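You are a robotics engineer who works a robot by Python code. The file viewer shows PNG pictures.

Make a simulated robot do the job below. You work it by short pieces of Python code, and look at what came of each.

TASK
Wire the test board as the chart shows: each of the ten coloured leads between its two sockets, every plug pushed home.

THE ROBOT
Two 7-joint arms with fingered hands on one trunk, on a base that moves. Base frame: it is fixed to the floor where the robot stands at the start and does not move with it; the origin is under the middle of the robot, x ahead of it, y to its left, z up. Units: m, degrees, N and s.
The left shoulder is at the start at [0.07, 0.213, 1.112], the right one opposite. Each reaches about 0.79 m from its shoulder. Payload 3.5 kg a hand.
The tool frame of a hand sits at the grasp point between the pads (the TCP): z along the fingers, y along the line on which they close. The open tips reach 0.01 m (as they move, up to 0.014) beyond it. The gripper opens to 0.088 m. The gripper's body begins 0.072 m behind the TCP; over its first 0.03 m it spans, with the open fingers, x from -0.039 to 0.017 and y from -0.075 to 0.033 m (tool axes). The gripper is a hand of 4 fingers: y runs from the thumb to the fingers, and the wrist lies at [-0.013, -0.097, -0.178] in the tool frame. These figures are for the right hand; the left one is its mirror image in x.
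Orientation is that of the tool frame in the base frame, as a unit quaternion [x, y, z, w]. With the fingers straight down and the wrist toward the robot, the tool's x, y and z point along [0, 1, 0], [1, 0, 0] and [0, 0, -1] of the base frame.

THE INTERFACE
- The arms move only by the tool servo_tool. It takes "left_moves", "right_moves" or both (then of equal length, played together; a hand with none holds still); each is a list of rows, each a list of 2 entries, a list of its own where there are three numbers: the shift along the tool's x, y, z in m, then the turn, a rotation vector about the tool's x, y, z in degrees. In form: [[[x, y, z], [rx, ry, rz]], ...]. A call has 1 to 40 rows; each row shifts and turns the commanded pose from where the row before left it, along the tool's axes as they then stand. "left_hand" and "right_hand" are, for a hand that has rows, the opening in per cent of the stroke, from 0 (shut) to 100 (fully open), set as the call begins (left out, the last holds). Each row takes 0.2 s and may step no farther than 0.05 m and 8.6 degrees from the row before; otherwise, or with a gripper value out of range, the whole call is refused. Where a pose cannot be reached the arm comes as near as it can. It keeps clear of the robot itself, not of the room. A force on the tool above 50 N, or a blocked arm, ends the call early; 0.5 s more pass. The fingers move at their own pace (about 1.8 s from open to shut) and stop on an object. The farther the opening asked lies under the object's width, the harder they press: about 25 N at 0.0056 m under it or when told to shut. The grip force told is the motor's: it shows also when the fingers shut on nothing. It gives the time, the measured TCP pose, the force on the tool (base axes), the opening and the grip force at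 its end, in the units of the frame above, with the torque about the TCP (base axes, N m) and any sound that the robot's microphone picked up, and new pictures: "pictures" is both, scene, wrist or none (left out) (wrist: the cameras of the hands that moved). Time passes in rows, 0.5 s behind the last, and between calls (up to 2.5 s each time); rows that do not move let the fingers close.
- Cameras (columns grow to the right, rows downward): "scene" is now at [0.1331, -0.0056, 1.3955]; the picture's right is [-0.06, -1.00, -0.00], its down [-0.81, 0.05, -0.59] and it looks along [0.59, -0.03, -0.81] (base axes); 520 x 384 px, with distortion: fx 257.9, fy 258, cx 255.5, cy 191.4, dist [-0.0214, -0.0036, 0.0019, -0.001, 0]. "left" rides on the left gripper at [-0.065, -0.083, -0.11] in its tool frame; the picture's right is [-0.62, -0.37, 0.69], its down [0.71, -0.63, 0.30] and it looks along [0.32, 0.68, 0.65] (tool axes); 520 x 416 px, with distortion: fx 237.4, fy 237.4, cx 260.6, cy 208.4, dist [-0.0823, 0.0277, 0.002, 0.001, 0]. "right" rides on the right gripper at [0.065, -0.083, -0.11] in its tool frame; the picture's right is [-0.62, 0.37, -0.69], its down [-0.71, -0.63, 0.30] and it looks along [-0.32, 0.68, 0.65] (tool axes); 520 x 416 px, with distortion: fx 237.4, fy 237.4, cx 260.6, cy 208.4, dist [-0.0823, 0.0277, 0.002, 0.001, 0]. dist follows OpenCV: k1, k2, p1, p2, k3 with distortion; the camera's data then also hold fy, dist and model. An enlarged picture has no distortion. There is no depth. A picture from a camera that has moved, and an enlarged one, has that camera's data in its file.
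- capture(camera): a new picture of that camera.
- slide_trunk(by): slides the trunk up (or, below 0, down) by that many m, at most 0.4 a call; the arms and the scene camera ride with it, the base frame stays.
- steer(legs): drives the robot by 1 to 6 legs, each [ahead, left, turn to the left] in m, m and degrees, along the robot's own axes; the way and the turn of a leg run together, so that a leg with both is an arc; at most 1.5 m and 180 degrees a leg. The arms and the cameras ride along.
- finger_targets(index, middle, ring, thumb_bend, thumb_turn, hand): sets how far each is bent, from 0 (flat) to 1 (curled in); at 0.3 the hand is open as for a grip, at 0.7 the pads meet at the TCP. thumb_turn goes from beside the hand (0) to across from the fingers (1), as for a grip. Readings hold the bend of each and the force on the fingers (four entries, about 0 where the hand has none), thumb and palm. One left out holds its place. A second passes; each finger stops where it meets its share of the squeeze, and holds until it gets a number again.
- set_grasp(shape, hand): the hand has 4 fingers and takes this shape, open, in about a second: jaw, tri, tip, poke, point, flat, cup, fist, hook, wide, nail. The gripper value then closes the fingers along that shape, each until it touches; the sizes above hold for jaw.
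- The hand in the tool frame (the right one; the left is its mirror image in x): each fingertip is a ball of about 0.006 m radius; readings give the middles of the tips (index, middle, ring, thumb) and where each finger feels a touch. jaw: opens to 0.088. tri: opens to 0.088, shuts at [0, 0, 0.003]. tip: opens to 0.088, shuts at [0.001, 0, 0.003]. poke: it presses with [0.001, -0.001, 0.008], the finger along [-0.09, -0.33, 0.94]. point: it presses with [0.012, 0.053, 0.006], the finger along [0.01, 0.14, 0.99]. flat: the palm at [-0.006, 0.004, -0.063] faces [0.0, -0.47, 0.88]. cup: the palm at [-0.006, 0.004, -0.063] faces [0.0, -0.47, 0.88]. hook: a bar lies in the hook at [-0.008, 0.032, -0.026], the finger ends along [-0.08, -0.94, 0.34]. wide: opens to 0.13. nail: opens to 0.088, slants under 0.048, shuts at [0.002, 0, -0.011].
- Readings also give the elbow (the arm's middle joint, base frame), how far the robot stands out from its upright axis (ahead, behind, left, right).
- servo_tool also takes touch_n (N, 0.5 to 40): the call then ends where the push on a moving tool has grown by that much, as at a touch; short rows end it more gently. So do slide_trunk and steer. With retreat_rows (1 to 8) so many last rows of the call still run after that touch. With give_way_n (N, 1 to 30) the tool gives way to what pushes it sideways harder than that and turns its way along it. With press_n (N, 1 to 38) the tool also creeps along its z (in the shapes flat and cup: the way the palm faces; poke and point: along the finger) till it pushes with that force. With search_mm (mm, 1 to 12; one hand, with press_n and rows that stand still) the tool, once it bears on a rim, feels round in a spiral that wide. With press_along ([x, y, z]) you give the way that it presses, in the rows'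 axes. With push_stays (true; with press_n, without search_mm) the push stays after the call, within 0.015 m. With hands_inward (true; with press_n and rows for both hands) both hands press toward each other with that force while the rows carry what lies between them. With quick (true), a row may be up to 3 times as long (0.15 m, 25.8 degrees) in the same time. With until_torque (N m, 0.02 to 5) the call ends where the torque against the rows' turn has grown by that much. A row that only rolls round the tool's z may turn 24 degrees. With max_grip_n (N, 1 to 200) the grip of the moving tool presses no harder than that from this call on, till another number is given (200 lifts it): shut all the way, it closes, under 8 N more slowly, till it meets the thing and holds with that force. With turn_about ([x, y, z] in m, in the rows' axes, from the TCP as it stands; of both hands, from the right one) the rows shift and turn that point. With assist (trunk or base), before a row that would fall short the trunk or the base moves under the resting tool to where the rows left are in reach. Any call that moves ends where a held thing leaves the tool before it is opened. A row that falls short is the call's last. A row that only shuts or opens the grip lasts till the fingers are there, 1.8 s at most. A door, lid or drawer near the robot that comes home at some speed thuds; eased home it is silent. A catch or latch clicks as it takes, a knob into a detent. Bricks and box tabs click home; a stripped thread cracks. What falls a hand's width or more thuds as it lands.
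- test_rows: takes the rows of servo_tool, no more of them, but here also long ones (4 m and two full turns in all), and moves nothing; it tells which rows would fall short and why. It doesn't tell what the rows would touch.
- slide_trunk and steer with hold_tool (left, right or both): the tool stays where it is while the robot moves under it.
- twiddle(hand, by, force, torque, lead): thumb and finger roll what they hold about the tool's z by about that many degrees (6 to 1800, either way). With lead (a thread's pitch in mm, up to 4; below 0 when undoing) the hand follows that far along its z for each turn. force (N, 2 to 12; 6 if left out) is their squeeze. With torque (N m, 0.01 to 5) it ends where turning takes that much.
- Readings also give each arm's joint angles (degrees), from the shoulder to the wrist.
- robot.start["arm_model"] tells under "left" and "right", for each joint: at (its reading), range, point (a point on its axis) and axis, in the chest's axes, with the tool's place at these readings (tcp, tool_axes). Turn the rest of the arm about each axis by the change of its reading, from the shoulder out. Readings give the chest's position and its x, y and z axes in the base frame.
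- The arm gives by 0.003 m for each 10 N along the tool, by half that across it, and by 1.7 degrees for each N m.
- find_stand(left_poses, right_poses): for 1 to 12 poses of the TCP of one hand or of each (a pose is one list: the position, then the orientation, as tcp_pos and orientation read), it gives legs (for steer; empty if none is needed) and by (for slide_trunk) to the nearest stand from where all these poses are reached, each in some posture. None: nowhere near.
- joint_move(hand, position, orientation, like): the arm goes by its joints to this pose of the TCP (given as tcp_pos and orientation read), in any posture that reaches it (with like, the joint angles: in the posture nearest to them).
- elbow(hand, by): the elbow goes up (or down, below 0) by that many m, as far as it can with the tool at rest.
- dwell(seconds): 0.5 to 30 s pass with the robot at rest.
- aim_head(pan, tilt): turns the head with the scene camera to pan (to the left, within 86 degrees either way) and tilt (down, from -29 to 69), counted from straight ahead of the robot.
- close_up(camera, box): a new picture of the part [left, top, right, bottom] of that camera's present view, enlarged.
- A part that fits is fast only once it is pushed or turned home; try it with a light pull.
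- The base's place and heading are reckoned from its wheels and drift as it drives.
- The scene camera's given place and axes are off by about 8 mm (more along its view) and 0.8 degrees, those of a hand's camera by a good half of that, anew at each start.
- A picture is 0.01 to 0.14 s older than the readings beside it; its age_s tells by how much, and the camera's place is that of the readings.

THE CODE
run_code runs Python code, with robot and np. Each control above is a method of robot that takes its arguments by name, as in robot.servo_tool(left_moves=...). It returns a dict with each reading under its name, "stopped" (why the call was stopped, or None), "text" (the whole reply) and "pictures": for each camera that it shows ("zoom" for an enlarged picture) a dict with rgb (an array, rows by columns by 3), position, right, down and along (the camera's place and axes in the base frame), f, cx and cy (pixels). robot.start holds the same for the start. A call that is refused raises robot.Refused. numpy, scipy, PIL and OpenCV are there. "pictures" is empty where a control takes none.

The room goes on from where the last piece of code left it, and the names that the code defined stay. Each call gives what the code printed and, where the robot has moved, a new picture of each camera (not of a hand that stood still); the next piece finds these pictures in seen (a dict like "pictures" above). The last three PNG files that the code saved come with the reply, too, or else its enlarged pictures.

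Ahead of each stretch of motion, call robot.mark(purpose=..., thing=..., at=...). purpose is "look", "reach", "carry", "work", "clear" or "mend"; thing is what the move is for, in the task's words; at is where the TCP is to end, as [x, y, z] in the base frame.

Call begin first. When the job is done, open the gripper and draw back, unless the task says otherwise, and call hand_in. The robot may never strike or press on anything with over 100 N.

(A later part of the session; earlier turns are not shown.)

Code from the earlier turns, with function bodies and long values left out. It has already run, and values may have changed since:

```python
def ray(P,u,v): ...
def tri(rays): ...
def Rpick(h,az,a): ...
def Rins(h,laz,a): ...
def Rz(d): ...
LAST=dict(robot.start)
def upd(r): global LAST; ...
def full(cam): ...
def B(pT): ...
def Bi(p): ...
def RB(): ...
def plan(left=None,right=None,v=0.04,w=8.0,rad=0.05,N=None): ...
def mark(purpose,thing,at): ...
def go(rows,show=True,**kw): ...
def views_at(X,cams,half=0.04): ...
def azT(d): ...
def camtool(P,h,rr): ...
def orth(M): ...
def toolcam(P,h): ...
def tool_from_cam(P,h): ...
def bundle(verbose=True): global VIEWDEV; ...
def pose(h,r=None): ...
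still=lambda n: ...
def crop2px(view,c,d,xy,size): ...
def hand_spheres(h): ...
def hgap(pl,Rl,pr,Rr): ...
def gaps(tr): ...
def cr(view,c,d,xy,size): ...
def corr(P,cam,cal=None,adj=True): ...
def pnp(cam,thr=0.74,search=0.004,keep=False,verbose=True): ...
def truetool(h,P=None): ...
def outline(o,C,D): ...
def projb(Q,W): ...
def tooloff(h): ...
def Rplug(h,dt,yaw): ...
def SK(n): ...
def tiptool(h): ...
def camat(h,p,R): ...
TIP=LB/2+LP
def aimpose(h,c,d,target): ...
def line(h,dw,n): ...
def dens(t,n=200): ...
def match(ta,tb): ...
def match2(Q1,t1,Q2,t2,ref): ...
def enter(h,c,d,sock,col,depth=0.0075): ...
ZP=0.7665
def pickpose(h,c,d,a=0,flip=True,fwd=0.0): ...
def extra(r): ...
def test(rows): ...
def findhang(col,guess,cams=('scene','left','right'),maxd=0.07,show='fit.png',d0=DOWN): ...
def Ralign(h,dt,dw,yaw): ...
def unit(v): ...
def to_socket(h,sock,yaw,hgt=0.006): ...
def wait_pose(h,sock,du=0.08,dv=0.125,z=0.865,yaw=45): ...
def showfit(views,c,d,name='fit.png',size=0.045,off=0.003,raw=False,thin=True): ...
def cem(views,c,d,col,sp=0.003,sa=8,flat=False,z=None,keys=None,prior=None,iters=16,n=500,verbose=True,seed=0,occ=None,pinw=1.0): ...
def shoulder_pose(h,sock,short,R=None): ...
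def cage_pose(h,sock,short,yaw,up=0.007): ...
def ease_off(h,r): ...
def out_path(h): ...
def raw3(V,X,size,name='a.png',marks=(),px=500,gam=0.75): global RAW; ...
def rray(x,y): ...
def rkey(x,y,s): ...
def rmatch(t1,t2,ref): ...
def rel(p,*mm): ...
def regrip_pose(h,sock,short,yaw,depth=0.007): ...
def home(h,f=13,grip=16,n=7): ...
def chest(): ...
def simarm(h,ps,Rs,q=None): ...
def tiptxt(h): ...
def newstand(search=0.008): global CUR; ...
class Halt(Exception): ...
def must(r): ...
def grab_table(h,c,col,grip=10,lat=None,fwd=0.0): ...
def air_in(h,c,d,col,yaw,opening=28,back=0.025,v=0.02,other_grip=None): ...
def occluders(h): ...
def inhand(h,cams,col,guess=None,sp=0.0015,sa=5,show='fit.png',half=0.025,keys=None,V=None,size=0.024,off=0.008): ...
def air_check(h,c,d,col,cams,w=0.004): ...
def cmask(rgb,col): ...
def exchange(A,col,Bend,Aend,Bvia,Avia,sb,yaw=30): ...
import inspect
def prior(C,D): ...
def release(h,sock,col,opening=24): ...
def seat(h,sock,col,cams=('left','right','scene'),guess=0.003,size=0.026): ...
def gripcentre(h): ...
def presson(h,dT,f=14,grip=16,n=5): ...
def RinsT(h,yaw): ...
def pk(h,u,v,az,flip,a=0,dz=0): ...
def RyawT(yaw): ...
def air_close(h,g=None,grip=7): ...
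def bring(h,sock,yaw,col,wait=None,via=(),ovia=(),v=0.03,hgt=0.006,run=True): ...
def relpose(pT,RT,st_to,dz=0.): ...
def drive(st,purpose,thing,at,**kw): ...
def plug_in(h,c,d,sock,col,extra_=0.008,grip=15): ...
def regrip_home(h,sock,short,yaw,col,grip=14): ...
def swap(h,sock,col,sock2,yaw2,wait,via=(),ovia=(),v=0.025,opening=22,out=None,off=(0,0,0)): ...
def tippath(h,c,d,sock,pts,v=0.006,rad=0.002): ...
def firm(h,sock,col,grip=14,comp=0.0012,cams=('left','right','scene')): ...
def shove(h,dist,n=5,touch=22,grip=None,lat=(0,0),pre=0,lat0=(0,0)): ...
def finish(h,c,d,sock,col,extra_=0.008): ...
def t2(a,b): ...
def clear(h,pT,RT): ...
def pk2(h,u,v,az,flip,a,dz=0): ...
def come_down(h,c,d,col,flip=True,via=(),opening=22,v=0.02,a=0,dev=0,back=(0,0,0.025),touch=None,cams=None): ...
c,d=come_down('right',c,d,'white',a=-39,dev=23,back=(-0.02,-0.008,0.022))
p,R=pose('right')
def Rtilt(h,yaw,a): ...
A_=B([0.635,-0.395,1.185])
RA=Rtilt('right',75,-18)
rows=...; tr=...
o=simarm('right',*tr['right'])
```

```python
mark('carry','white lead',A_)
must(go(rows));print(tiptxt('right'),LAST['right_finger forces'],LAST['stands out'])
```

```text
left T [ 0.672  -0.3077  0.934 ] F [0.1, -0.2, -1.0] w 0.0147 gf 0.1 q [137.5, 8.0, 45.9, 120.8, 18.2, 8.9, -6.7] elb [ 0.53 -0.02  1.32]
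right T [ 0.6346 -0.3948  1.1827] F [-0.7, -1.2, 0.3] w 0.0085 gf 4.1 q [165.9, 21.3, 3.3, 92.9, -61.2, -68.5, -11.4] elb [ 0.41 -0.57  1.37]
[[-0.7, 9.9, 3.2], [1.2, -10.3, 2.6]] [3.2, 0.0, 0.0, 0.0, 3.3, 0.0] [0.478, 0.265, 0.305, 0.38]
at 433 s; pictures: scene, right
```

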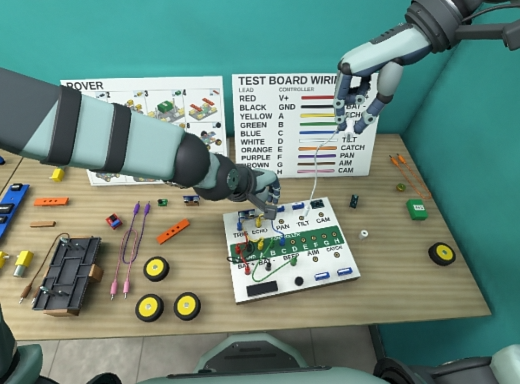

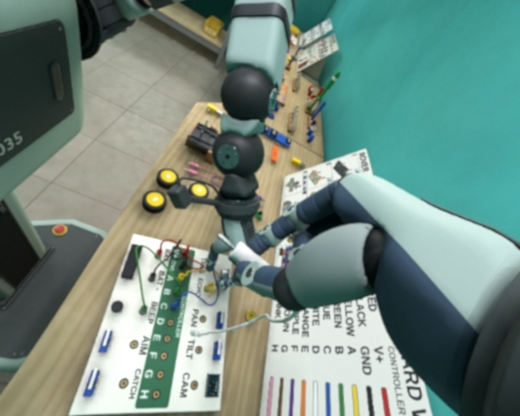

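```python
for cam in('left','right'): pnp(cam,verbose=False)
X,e=tri([ray(corr(full('scene'),'scene'),308,213),ray(corr(full('right'),'right'),199,333)]);print(Bi(X),e)
V=views_at(X,['scene','left','right'],half=0.04)
raw3(V,X,0.035,'a.png',px=480,gam=1.3)
```

```text
[ 0.6768 -0.3941  0.8914] [np.float64(0.005240959168580722), np.float64(0.00524095916858072)]
at 436 s; pictures: a.png
```

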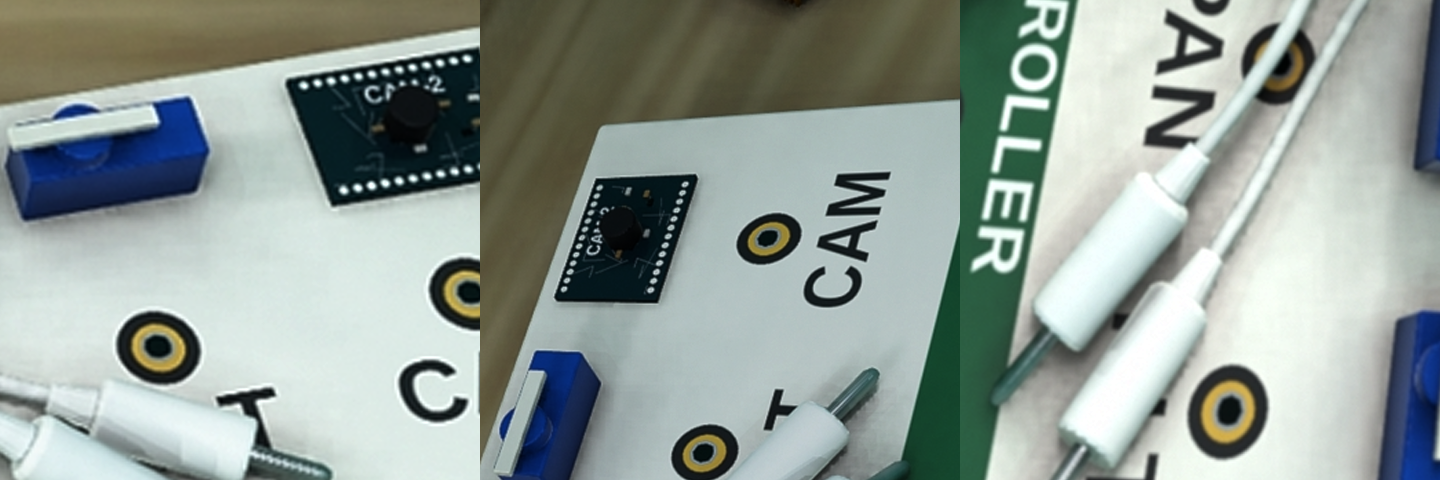

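```python
r=robot.capture(camera='right');print({k:r[k] for k in r if k.startswith('right_') and ('finger' in k or 'grip' in k)});print([l for l in r['text'].split('\n') if 'heard' in l or 'sound' in l])
X=B([0.68,-0.35,0.80])
V=views_at(X,['scene','left','right'],half=0.13)
raw3(V,X,0.13,'a.png',px=640,gam=1.1)
```

```text
{}
[]
at 436 s; pictures: a.png
```

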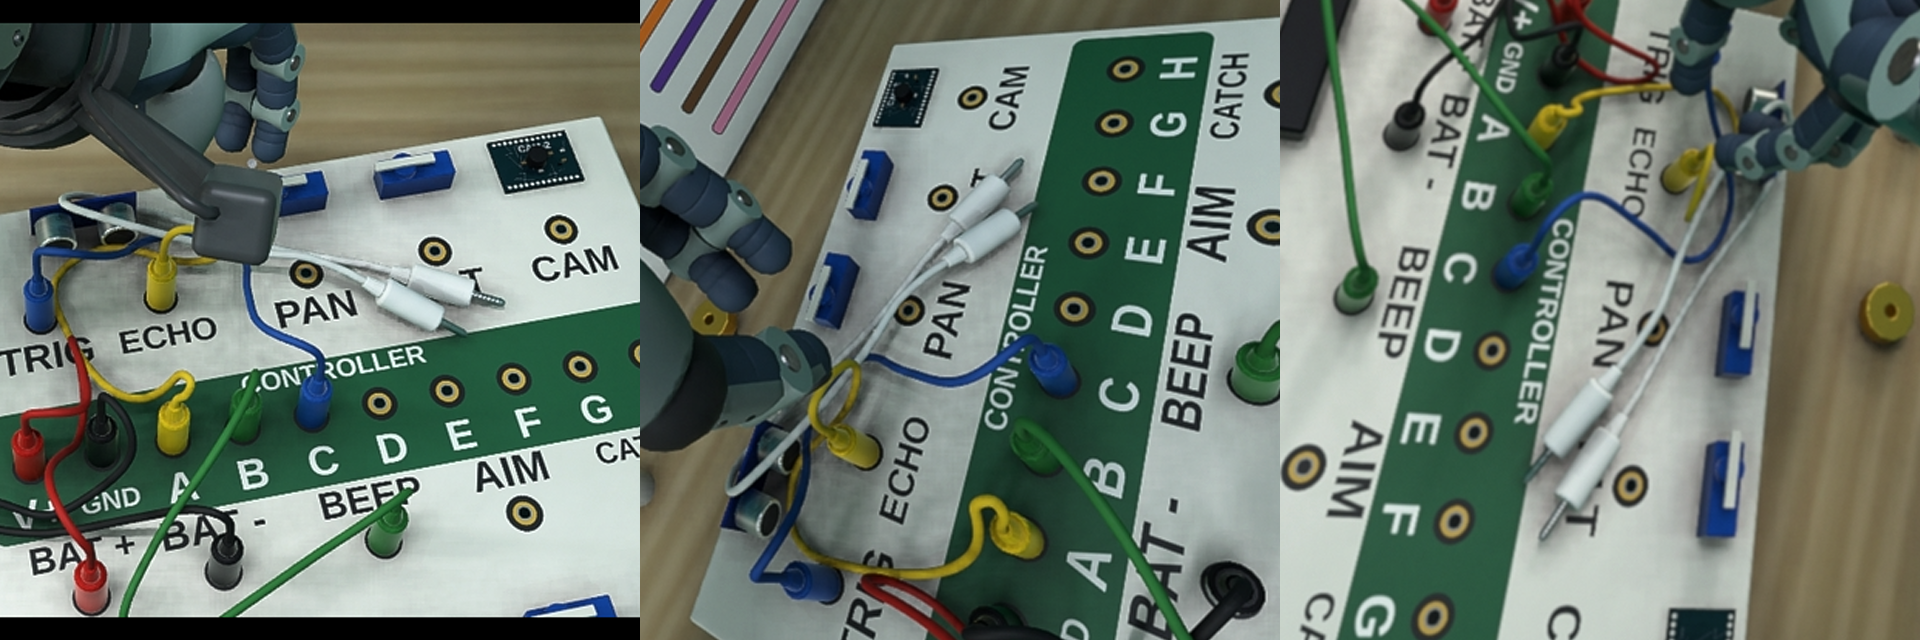

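```python
def tk(*pts):
    X,e=tri([rray(*q) for q in pts]);return X,np.round(np.array(e)*1000,1)
W=[]
for tp,bt in((((466,335),(1036,204),(1527,478)),((365,284),(945,265),(1617,372))),(((504,304),(1021,160),(1543,540)),((395,272),(945,238),(1624,412)))):
    a,ea=tk(*tp);b,eb=tk(*bt);d=unit(a-b);c=a-d*TIP;print(np.round(Bi(a),4),ea,np.round(Bi(b),4),eb,round(np.linalg.norm(a-b),4));W.append((c,d))
src=inspect.getsource(cem).replace("Im,Om=I[...,3],O[...,3]","Im,Om=I[...,3],O[...,3]\n            if col=='edge': Im,Om=Im*0+1,Om*0;g=g*2").replace("cmask(P['rgb'],col)","cmask(P['rgb'],'white' if col=='edge' else col)")
exec(src)
X=(W[0][0]+W[1][0])/2
V=views_at(X,['scene','left','right'],half=0.04)
for i in(0,1):
    W[i]=cem(V,*W[i],'edge',sp=0.0008,sa=3)
showfit(V,*W[0],'fit.png',size=0.035);showfit(V,*W[1],'b.png',size=0.035)
e=W[1][0]-W[0][0];print('along',e@W[0][1],'lateral',np.linalg.norm(np.cross(e,W[0][1])),azT(W[0][1]),azT(W[1][1]))
```

```text
[ 0.6713 -0.4081  0.7992] [0.5 0.2 0.5] [ 0.6911 -0.3682  0.8088] [0.5 0.6 0.2] 0.0455
[ 0.6834 -0.4255  0.8019] [0.4 0.1 0.4] [ 0.698  -0.381   0.8057] [1.4 0.7 0.9] 0.047
cem [41.9, 41.4, 40.7] T [ 0.6818 -0.386   0.8063] dirT [-0.393 -0.872 -0.291]
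cem [39.3, 38.4, 39.4] T [ 0.6914 -0.4006  0.804 ] dirT [-0.373 -0.926  0.067]
along 0.00967352556467465 lateral 0.014757475639674045 -114.24941963762032 -111.93959607796613
at 436 s; pictures: fit.png, b.png
```

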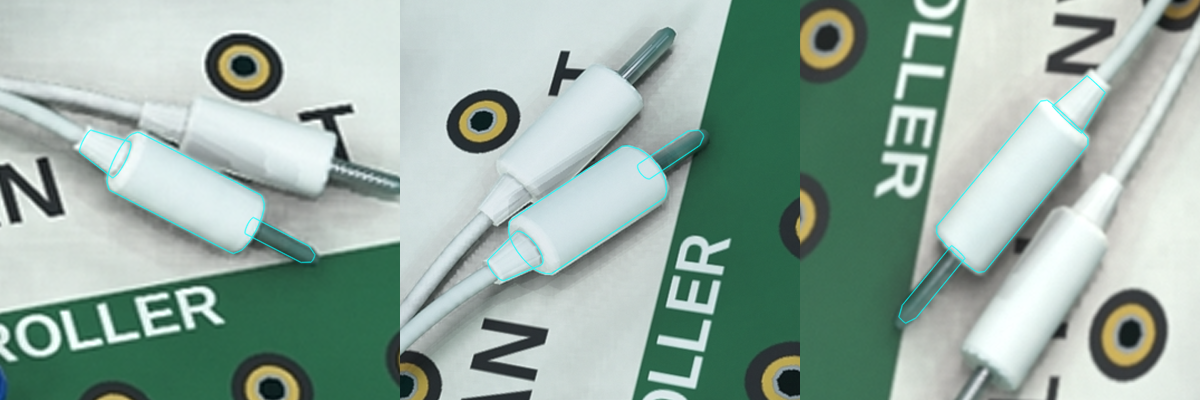

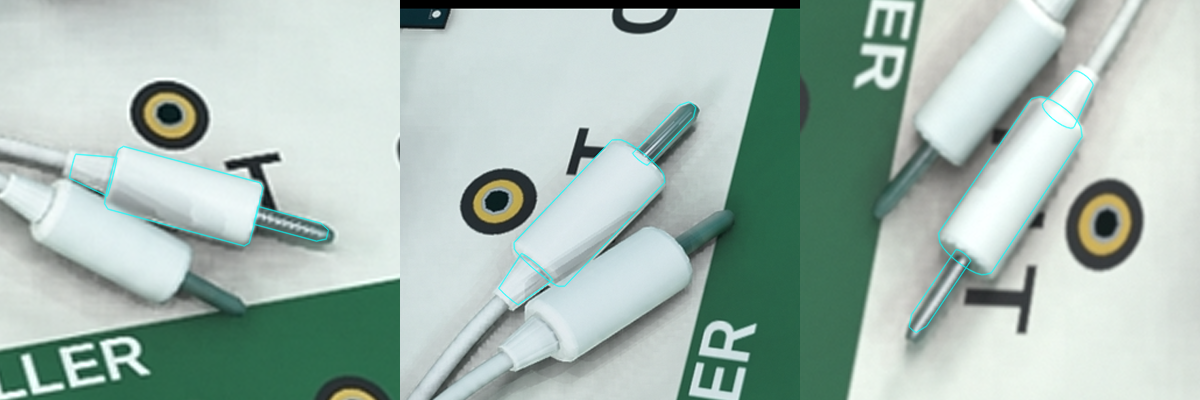

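```python
c1,d1=W[0];dh=d1.copy();dh[2]=0;dh=unit(dh)
mark('mend','white lead',c1)
upd(robot.set_grasp(shape='tip',hand='left'))
pg,Rg=pickpose('left',c1,dh,flip=True)
print(np.round(RB().T@Rg,2))
tg=pg-dh*0.010+[0,0,0.02]-tooloff('left')*0.7
sbR=(B([0.665,-0.50,0.93]),RB()@Rins('right',-60,76))
rows,tr=plan(left=[(tg+[0,0,0.06],Rg),(tg,Rg)],right=[(B([0.66,-0.50,1.08]),RyawT(45)),sbR],v=0.03,rad=0.04)
print(len(rows['left_moves']),np.round(gaps(tr),3));assert test(rows) and gaps(tr).min()>0.02
mark('mend','white lead',tg)
must(go(rows,left_hand=20,right_hand=45));print(LAST['stands out'])
upd(robot.set_grasp(shape='tri',hand='right'))
for cam in('left','right'): pnp(cam,verbose=False)
V=views_at(c1,['scene','left','right'],half=0.04)
pr_=lambda c0,d0:(lambda C,D:(np.linalg.norm(C-c0,axis=1)/0.0015)**2+(np.linalg.norm(D-d0,axis=1)/0.05)**2)
c1,d1=cem(V,c1,d1,'edge',sp=0.0008,sa=2,occ=occluders('left'),prior=pr_(c1,d1));showfit(V,c1,d1,size=0.035)
p,R=truetool('left');print('in tool',np.round(R.T@(c1-p)*1000,1),np.round(R.T@d1,2),'plug2',np.round(R.T@(W[1][0]-p)*1000,1),tiptxt('left'))
```

```text
[[ 0.41  0.91  0.  ]
 [ 0.91 -0.41  0.  ]
 [ 0.    0.   -1.  ]]
13 [0.128 0.126 0.123 0.121 0.12  0.119 0.112 0.102 0.095 0.092 0.091 0.089 0.089]
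TEST: every row is in reach
left T [ 0.6856 -0.3762  0.8315] F [0.4, -0.2, -0.5] w 0.0172 gf 0.1 q [116.9, -15.3, 54.8, 100.5, 44.6, 18.6, 1.1] elb [ 0.58 -0.14  1.22]
right T [ 0.6648 -0.5003  0.9293] F [0.2, 0.0, 0.0] w 0.04 gf 0.2 q [143.9, 4.0, -39.9, 124.6, -59.5, -8.7, -42.1] elb [ 0.51 -0.51  1.33]
[0.48, 0.265, 0.277, 0.432]
cem [23.5, 36.8, 41.4] T [ 0.6815 -0.3859  0.8063] dirT [-0.401 -0.868 -0.292]
in tool [-10.8   0.3  23.7] [-0.96 -0.01  0.29] plug2 [-20.1  15.4  26. ] [[0.2, 13.9, 2.9], [-0.1, -14.3, 3.3]]
at 441 s; pictures: scene, right, left, fit.png
```

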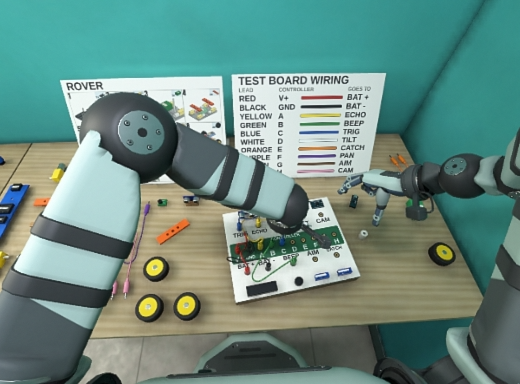

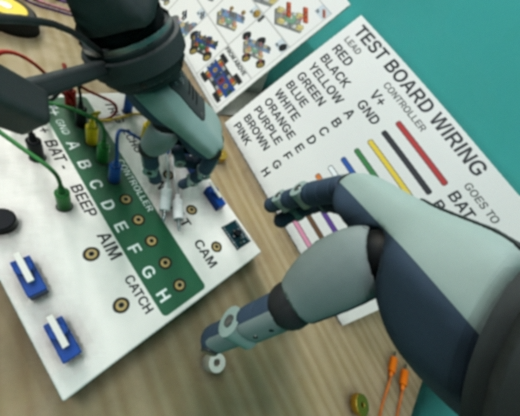

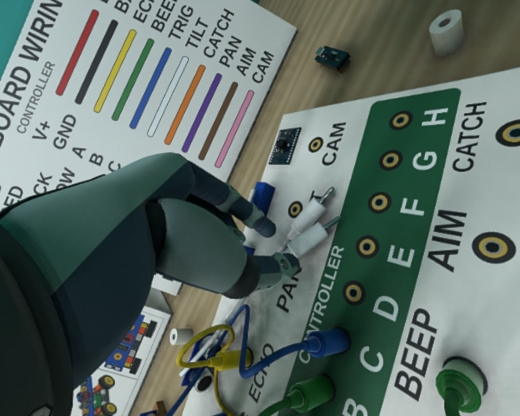

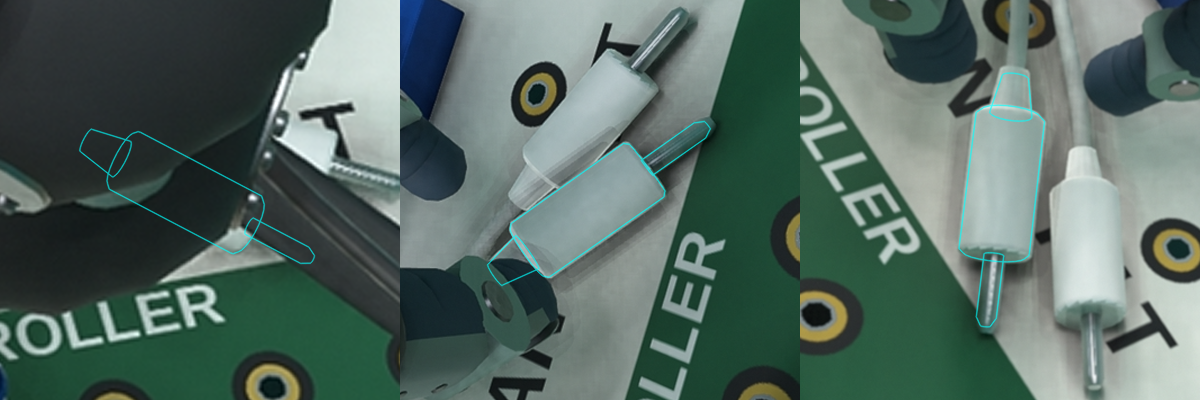

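```python
seq=np.array([(0,0,0),(1.5,-1.2,7),(2,-1.3,13),(2,-1.3,18),(1,-1.3,20),(-2,-1.3,20),(-5,-1.2,20),(-7,-0.6,20)])/1000.
rows={'left_moves':[[[float(x) for x in b-a],[0,0,0]] for a,b in zip(seq[:-1],seq[1:])]}
mark('mend','white lead',c1)
r=must(go(rows,show=False,touch_n=4));print(r['left_contact_force'],r['left_finger forces'])
for cam in('left','right'): pnp(cam,verbose=False)
V=views_at(c1,['left','right'],half=0.04)
c1,d1=cem(V,c1,d1,'edge',sp=0.001,sa=3,occ=occluders('left'),prior=pr_(c1,d1));showfit(V,c1,d1,size=0.035)
p,R=truetool('left');print('in tool',np.round(R.T@(c1-p)*1000,1),np.round(R.T@d1,2),tiptxt('left'))
```

```text
[0.5, 0.1, 0.5] [0.5, 0.1, 0.1, 0.1, 0.0, 0.1]
cem [39.8, 40.9] T [ 0.6798 -0.3898  0.8058] dirT [-0.392 -0.872 -0.295]
in tool [-7.6  0.3  4.6] [-0.95  0.    0.3 ] [[-0.4, 14.9, 2.6], [-0.1, -14.3, 3.3]]
at 443 s; pictures: scene, left, fit.png
```

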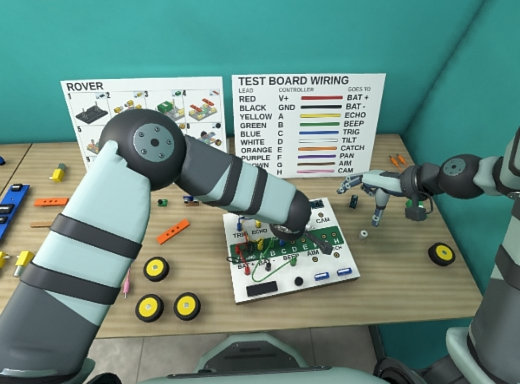

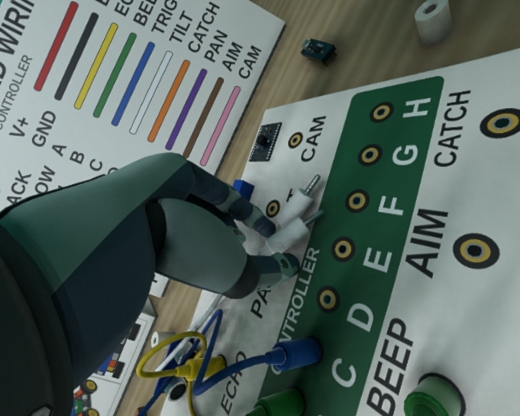

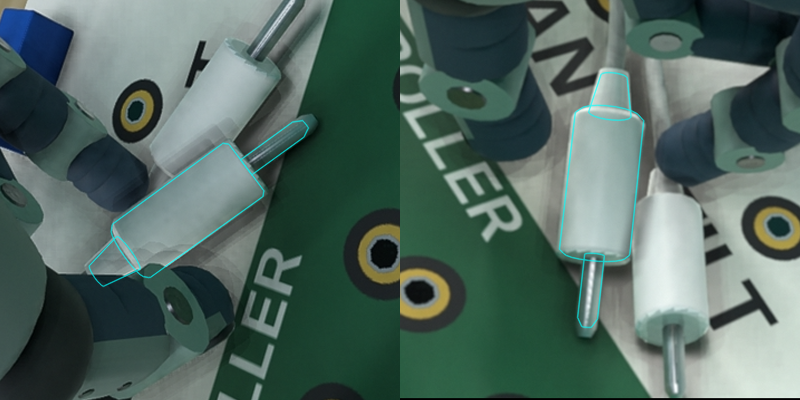

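```python
r=must(go({'left_moves':[[[-0.0025,0,0.0004],[0,0,0]]]*2},show=False))
r=go({'left_moves':still(1)},show=False,max_grip_n=10,left_hand=0)
print(r['left_contact_force'],r['left_finger forces'],tiptxt('left'))
for cam in('left','right'): pnp(cam,verbose=False)
V=views_at(c1,['left','right'],half=0.04)
c1,d1=cem(V,c1+d1*0.003,d1,'edge',sp=0.0015,sa=4,occ=occluders('left'));showfit(V,c1,d1,size=0.035)
p,R=truetool('left');print('in tool',np.round(R.T@(c1-p)*1000,1),np.round(R.T@d1,2),tiptxt('left'))
```

```text
[0.4, -0.6, 1.7] [9.4, 0.0, 0.0, 0.0, 8.6, 0.0] [[-1.2, 9.1, 3.9], [0.0, -9.9, 3.4]]
cem [36.9, 38.6] T [ 0.6745 -0.3944  0.807 ] dirT [-0.549 -0.775 -0.315]
in tool [-8.8 -1.9  2.4] [-0.93 -0.18  0.32] [[-1.2, 9.1, 3.9], [0.0, -9.9, 3.4]]
at 445 s; pictures: scene, left, fit.png
```

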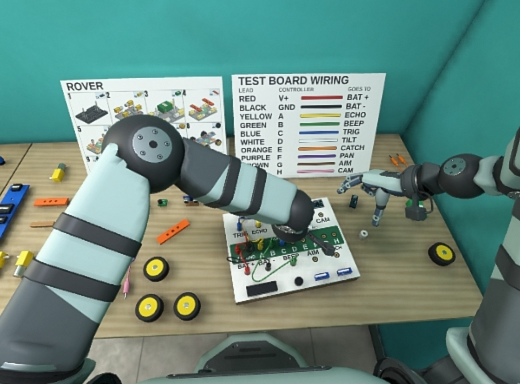

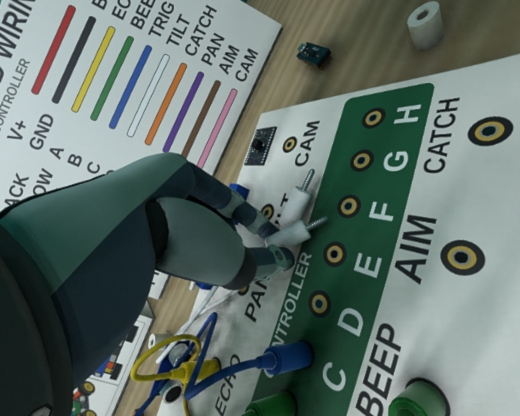

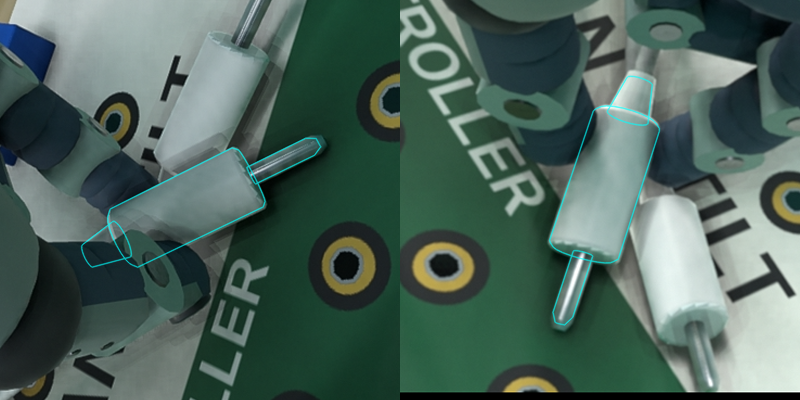

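```python
print(LAST['left_touch'],LAST['left_fingertips'],LAST['left_finger_force'],LAST['left_grip_width'])
V=views_at(c1,['left','right'],half=0.03)
raw3(V,c1-d1*0.008,0.022,'a.png',px=640,gam=0.8)
```

```text
[[-0.0023, 0.0059, 0.0029], None, None, [-0.001, -0.006, 0.0024]] [[-0.0012, 0.0091, 0.0039], [0.0072, -0.0033, -0.0441], [0.0208, -0.0058, -0.0498], [0.0, -0.0099, 0.0034]] 4.6 0.0046
at 445 s; pictures: a.png
```

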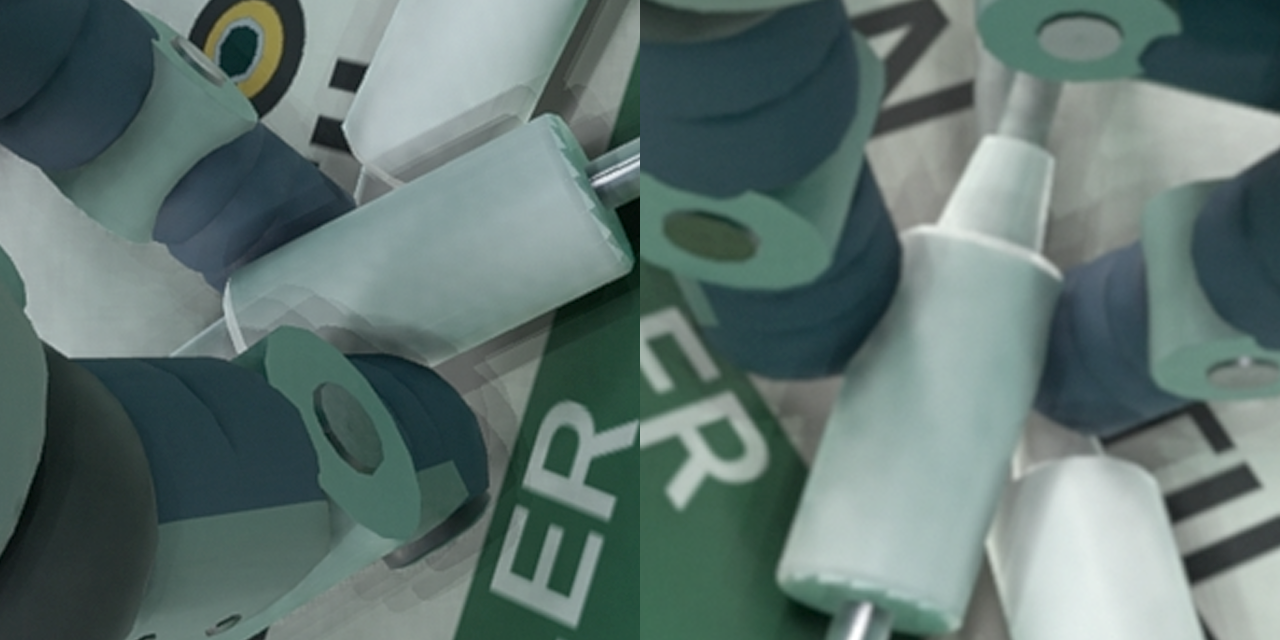

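```python
r=must(go({'left_moves':[[[0,-0.005,0.0008],[0,0,0]]]*3},show=False,touch_n=4))
r=go({'left_moves':still(2)},show=False,left_hand=21)
for cam in('left','right'): pnp(cam,verbose=False)
p,R=truetool('left');X=p+R@np.array([-0.009,0,0.005])
V=views_at(X,['left','right'],half=0.04)
c1,d1=cem(V,X,R@unit([-0.95,-0.05,0.25]),'edge',sp=0.002,sa=7,occ=occluders('left'));showfit(V,c1,d1,size=0.035)
print('in tool',np.round(R.T@(c1-p)*1000,1),np.round(R.T@d1,2),tiptxt('left'))
```

```text
cem [44.9, 44.1] T [ 0.6582 -0.389   0.8074] dirT [-0.491 -0.81  -0.32 ]
in tool [-10.5  -5.   -0.4] [-0.94 -0.11  0.32] [[0.4, 16.2, 3.8], [-0.1, -16.3, 2.1]]
at 449 s; pictures: scene, left, fit.png
```

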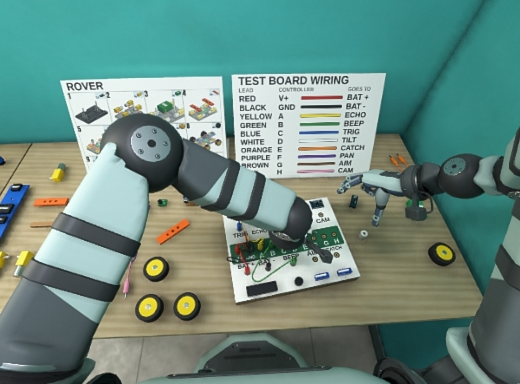

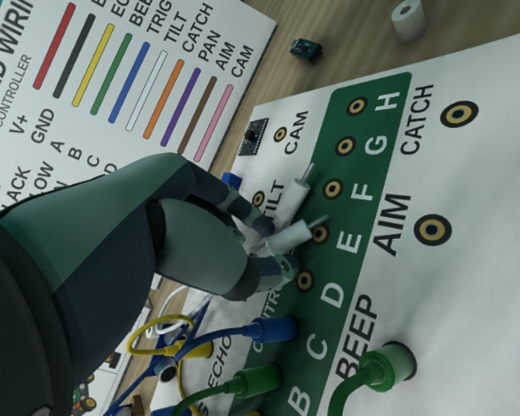

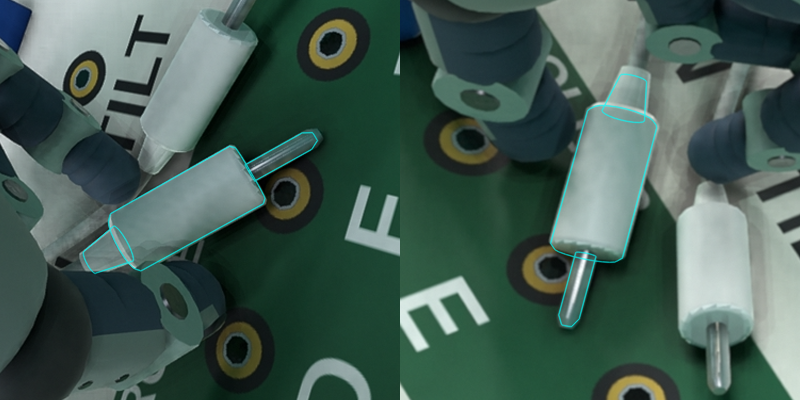

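```python
r=must(go({'left_moves':[[[-0.001,-0.003,-0.0025],[0,0,2]],[[-0.004,-0.0012,-0.0008],[0,0,2.5]],[[-0.0045,0.0003,0],[0,0,2.2]]]},show=False,touch_n=4))
p,R=truetool('left');print('in tool',np.round(R.T@(c1-p)*1000,1),np.round(R.T@d1,2))
r=go({'left_moves':still(1)},show=False,max_grip_n=10,left_hand=0)
r=go({'left_moves':still(1)},show=False)
print(r['left_contact_force'],r['left_finger forces'],tiptxt('left'),r['left_touch'])
for cam in('left','right'): pnp(cam,verbose=False)
V=views_at(c1,['left','right'],half=0.04)
c1,d1=cem(V,c1,d1,'edge',sp=0.0015,sa=4,occ=occluders('left'));showfit(V,c1,d1,size=0.035)
p,R=truetool('left');print('in tool',np.round(R.T@(c1-p)*1000,1),np.round(R.T@d1,2),tiptxt('left'))
X=B([0.71,-0.29,0.82]);V2=views_at(X,['left','right'],half=0.06);raw3(V2,X,0.06,'a.png',px=600)
```

```text
in tool [-2.   0.2  1.6] [-0.95 -0.01  0.32]
[0.2, -0.4, 0.4] [10.7, 0.1, 0.0, 0.0, 11.0, 0.1] [[-0.8, 5.8, 4.0], [2.1, -12.2, 2.5]] [[0.0, 0.0029, 0.005], None, None, [0.001, -0.0087, 0.004]]
cem [33.2, 36.2] T [ 0.6558 -0.3866  0.8053] dirT [-0.65  -0.722 -0.239]
in tool [-0.8 -3.2  4.7] [-0.95 -0.19  0.24] [[-0.8, 5.8, 4.0], [2.1, -12.2, 2.5]]
at 453 s; pictures: scene, left, fit.png, a.png
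```

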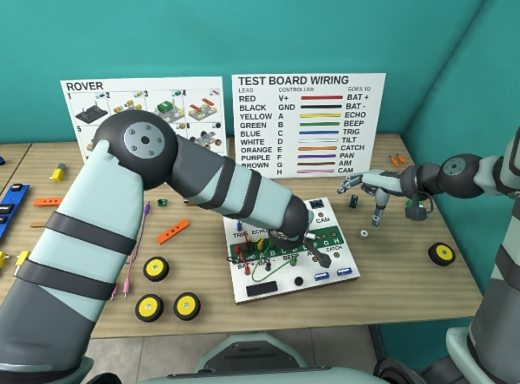

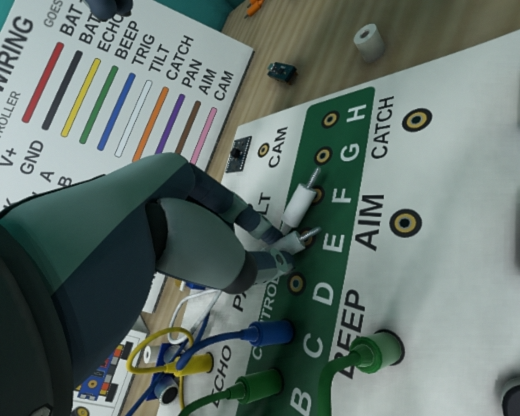

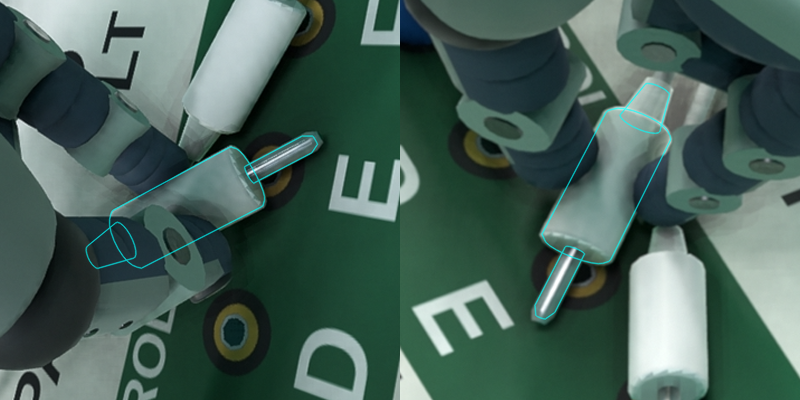

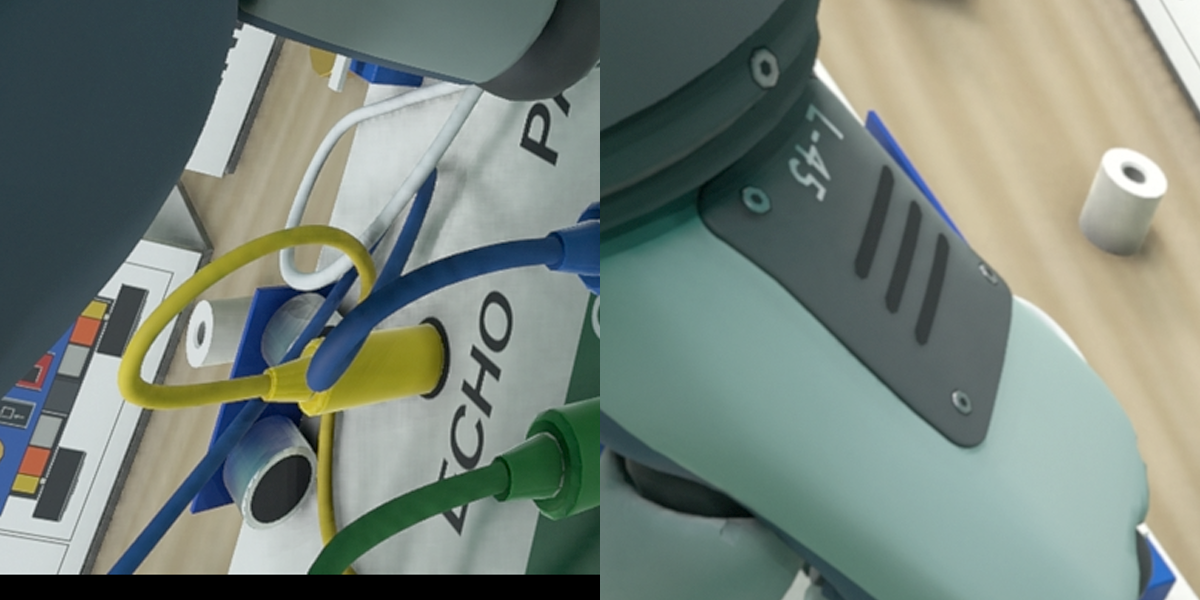

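```python
p,R=pose('left')
A_=B([0.635,-0.41,1.178])
rows,tr=plan(left=[(p+[0,0,0.04],R),(B([0.65,-0.405,1.0]),RyawT(-45)),(A_,RyawT(-72))],v=0.035,rad=0.04)
print(len(rows['left_moves']),gaps(tr).min());assert test(rows) and gaps(tr).min()>0.02
mark('carry','white lead',A_)
must(go(rows));print(tiptxt('left'),LAST['left_finger forces'])
```

```text
14 0.04929148045421443
TEST: every row is in reach
STOPPED: stopped in row 14 (left hand): the held thing left the tool; the commanded pose is now the measured one
>> heard: thud, thud
left T [ 0.6332 -0.409   1.1759] F [-0.3, 0.5, 1.1] w 0.0019 gf 10.2 q [143.6, 2.3, 82.9, 82.0, 46.1, -39.1, -50.7] elb [ 0.5  -0.06  1.34]
right T [ 0.6649 -0.5001  0.9291] F [0.1, 0.3, -0.6] w 0.0858 gf 0.0 q [144.0, 3.9, -39.9, 124.5, -59.5, -8.9, -41.9] elb [ 0.51 -0.51  1.33]
Traceback (most recent call last):
  File "code225", line 6, in <module>
    must(go(rows));print(tiptxt('left'),LAST['left_finger forces'])
    ~~~~^^^^^^^^^^
  File "code105", line 4, in must
    if r.get('stopped'): raise Halt(r['stopped'])
                         ^^^^^^^^^^^^^^^^^^^^^^^^
Halt: stopped in row 14 (left hand): the held thing left the tool; the commanded pose is now the measured one
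at 457 s; pictures: scene, left
```

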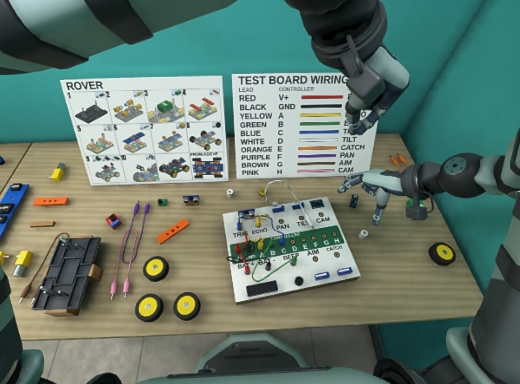

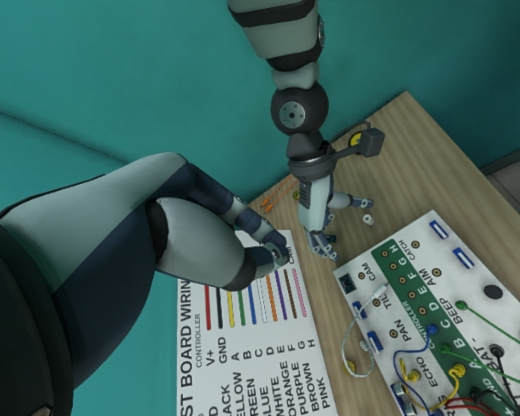

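```python
for cam in('left','right'): pnp(cam,verbose=False)
X=B([0.72,-0.37,0.80])
V=views_at(X,['scene','left','right'],half=0.11)
raw3(V,X,0.11,'a.png',px=640,gam=1.1)
```

```text
at 459 s; pictures: a.png
```

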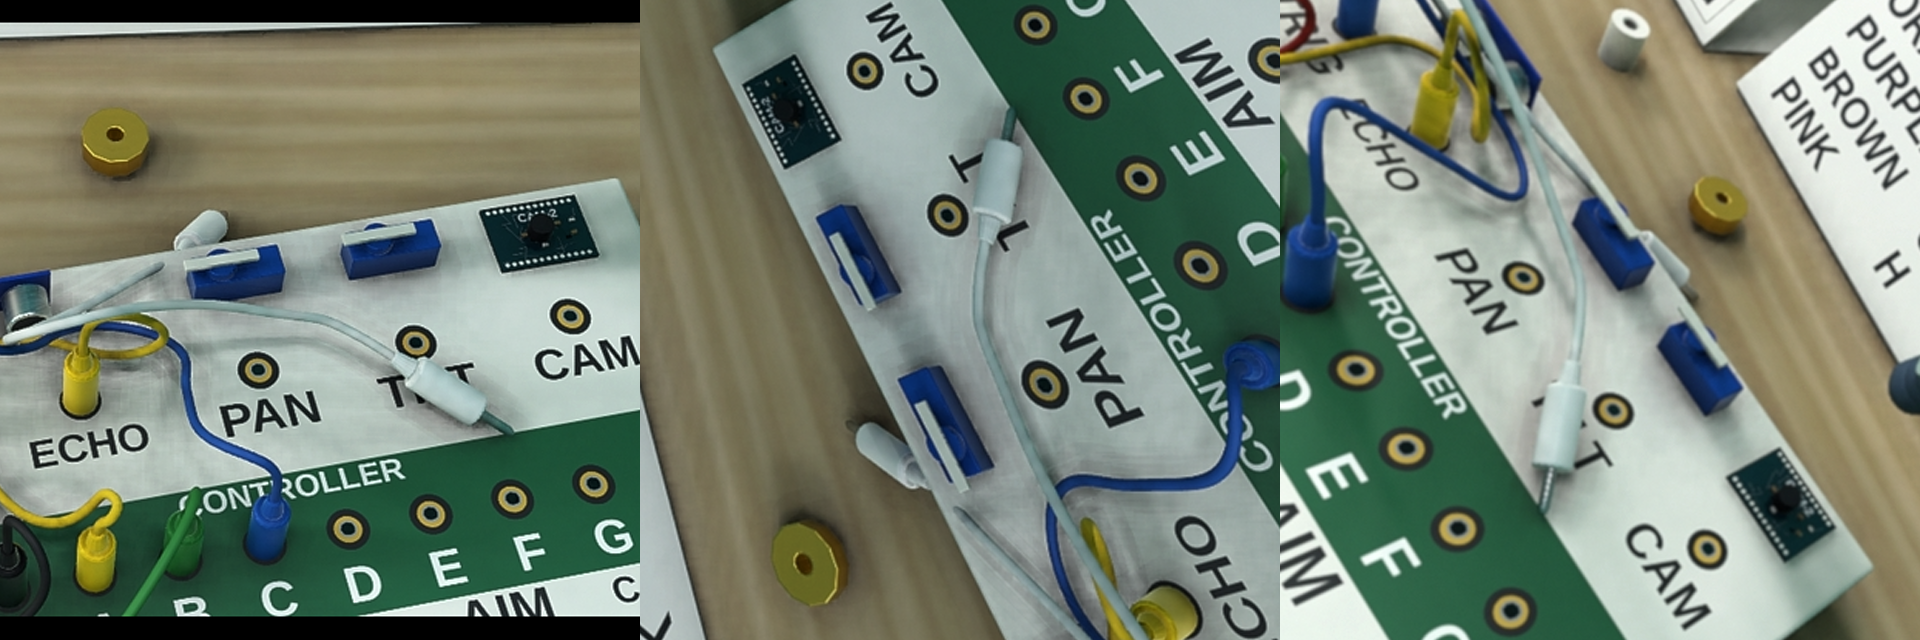

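```python
Xe,e=tk((162,265),(957,512));print('cord end',Bi(Xe),e)
Xb,e=tk((180,245),(925,485),(1640,236));print('boot',Bi(Xb),e)
a,ea=tk((514,434),(1011,105),(1544,513));b,eb=tk((405,364),(984,243),(1575,362));print(Bi(a),ea,Bi(b),eb)
W1=(a-unit(a-b)*TIP,unit(a-b))
V=views_at(Xe,['scene','left','right'],half=0.035)
raw3(V,Xe,0.03,'a.png',px=640,gam=0.9)
X=B([0.71,-0.26,0.82]);V2=views_at(X,['scene','left','right'],half=0.06)
raw3(V2,X,0.06,'b.png',px=640,gam=0.9)
```

```text
cord end [ 0.7451 -0.3172  0.7993] [0.4 0.4]
boot [ 0.7616 -0.326   0.7831] [1.1 2.4 1.4]
[ 0.6747 -0.4295  0.7991] [0.3 0.3 0.3] [ 0.696  -0.3913  0.8151] [3.  2.4 0.8]
at 459 s; pictures: a.png, b.png
```

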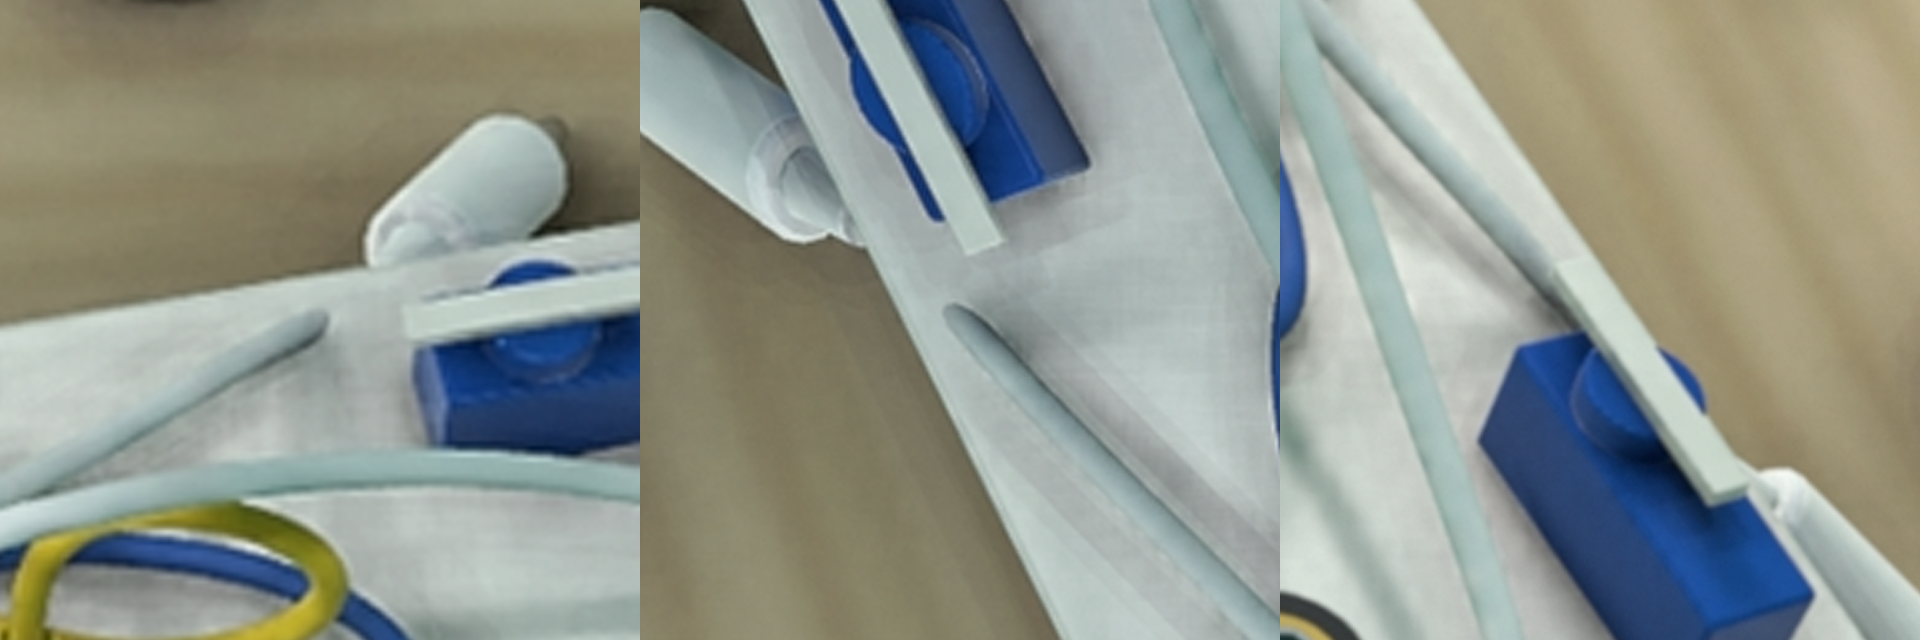

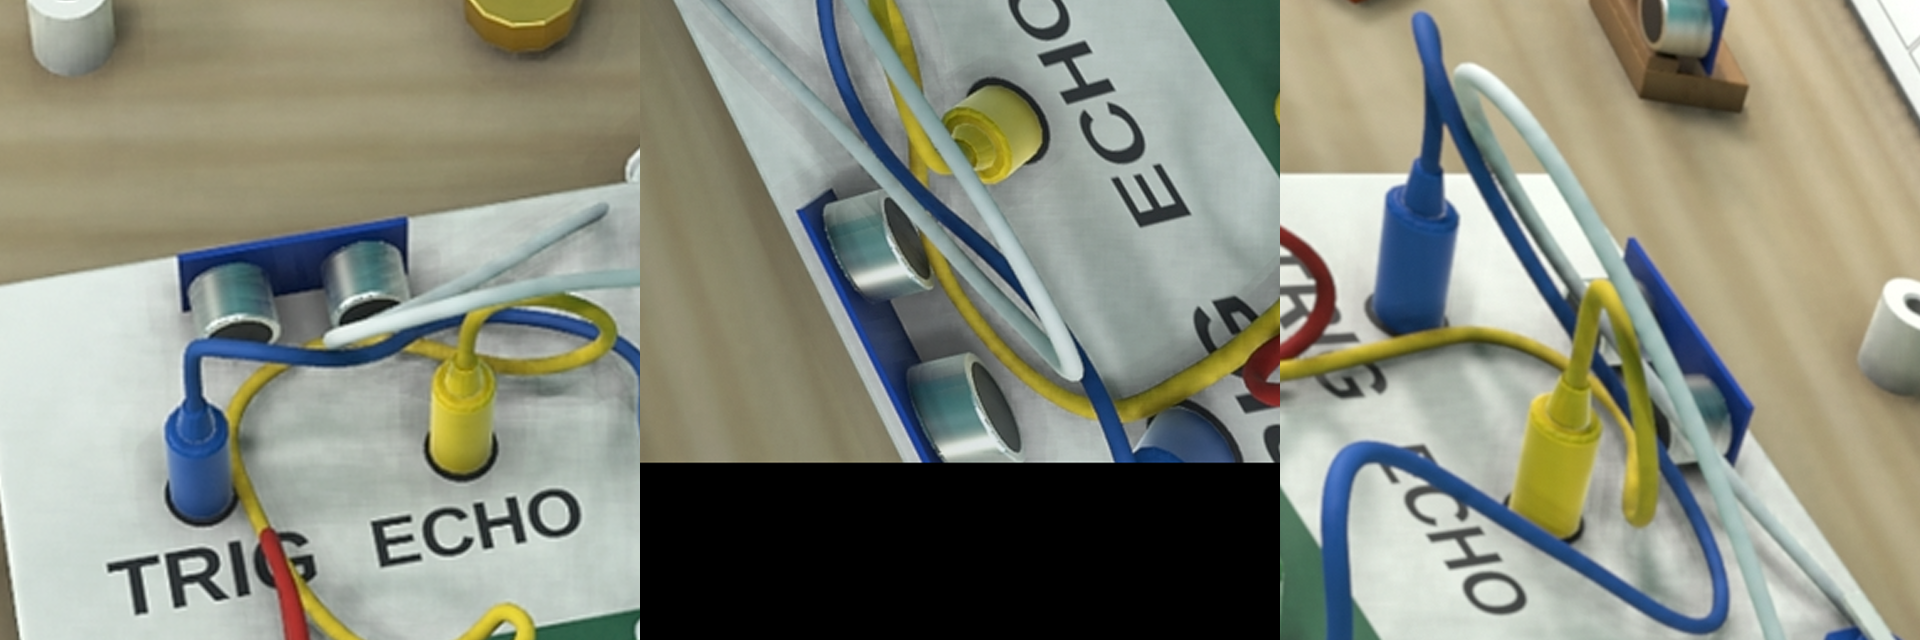

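```python
V=views_at(W1[0],['scene','left','right'],half=0.035)
c1,d1=cem(V,*W1,'edge',sp=0.001,sa=4);showfit(V,c1,d1,size=0.035)
mark('mend','white lead',c1)
r=upd(robot.set_grasp(shape='nail',hand='left'))
dh=d1.copy();dh[2]=0;dh=unit(dh);pitch=np.degrees(np.arcsin(-d1[2]));print('pitch',pitch)
Rg=RB()@Rpick('left',azT(dh)+180,pitch);print(np.round(Rg.T@d1,3))
tg=c1-Rg@np.array([0,0,0.035])-tooloff('left')*0.7
rows,tr=plan(left=[(tg+[0,0,0.08],Rg),(tg,Rg)],v=0.035,rad=0.04)
print(len(rows['left_moves']),gaps(tr).min());print(test(rows))
```

```text
cem [40.6, 39.9, 40.8] T [ 0.6873 -0.4073  0.8066] dirT [-0.503 -0.829 -0.242]
pitch 14.01696138766246
[-1.  0. -0.]
13 0.02153215504177329
TEST: every row is in reach
True
at 460 s; pictures: scene, left, fit.png
```

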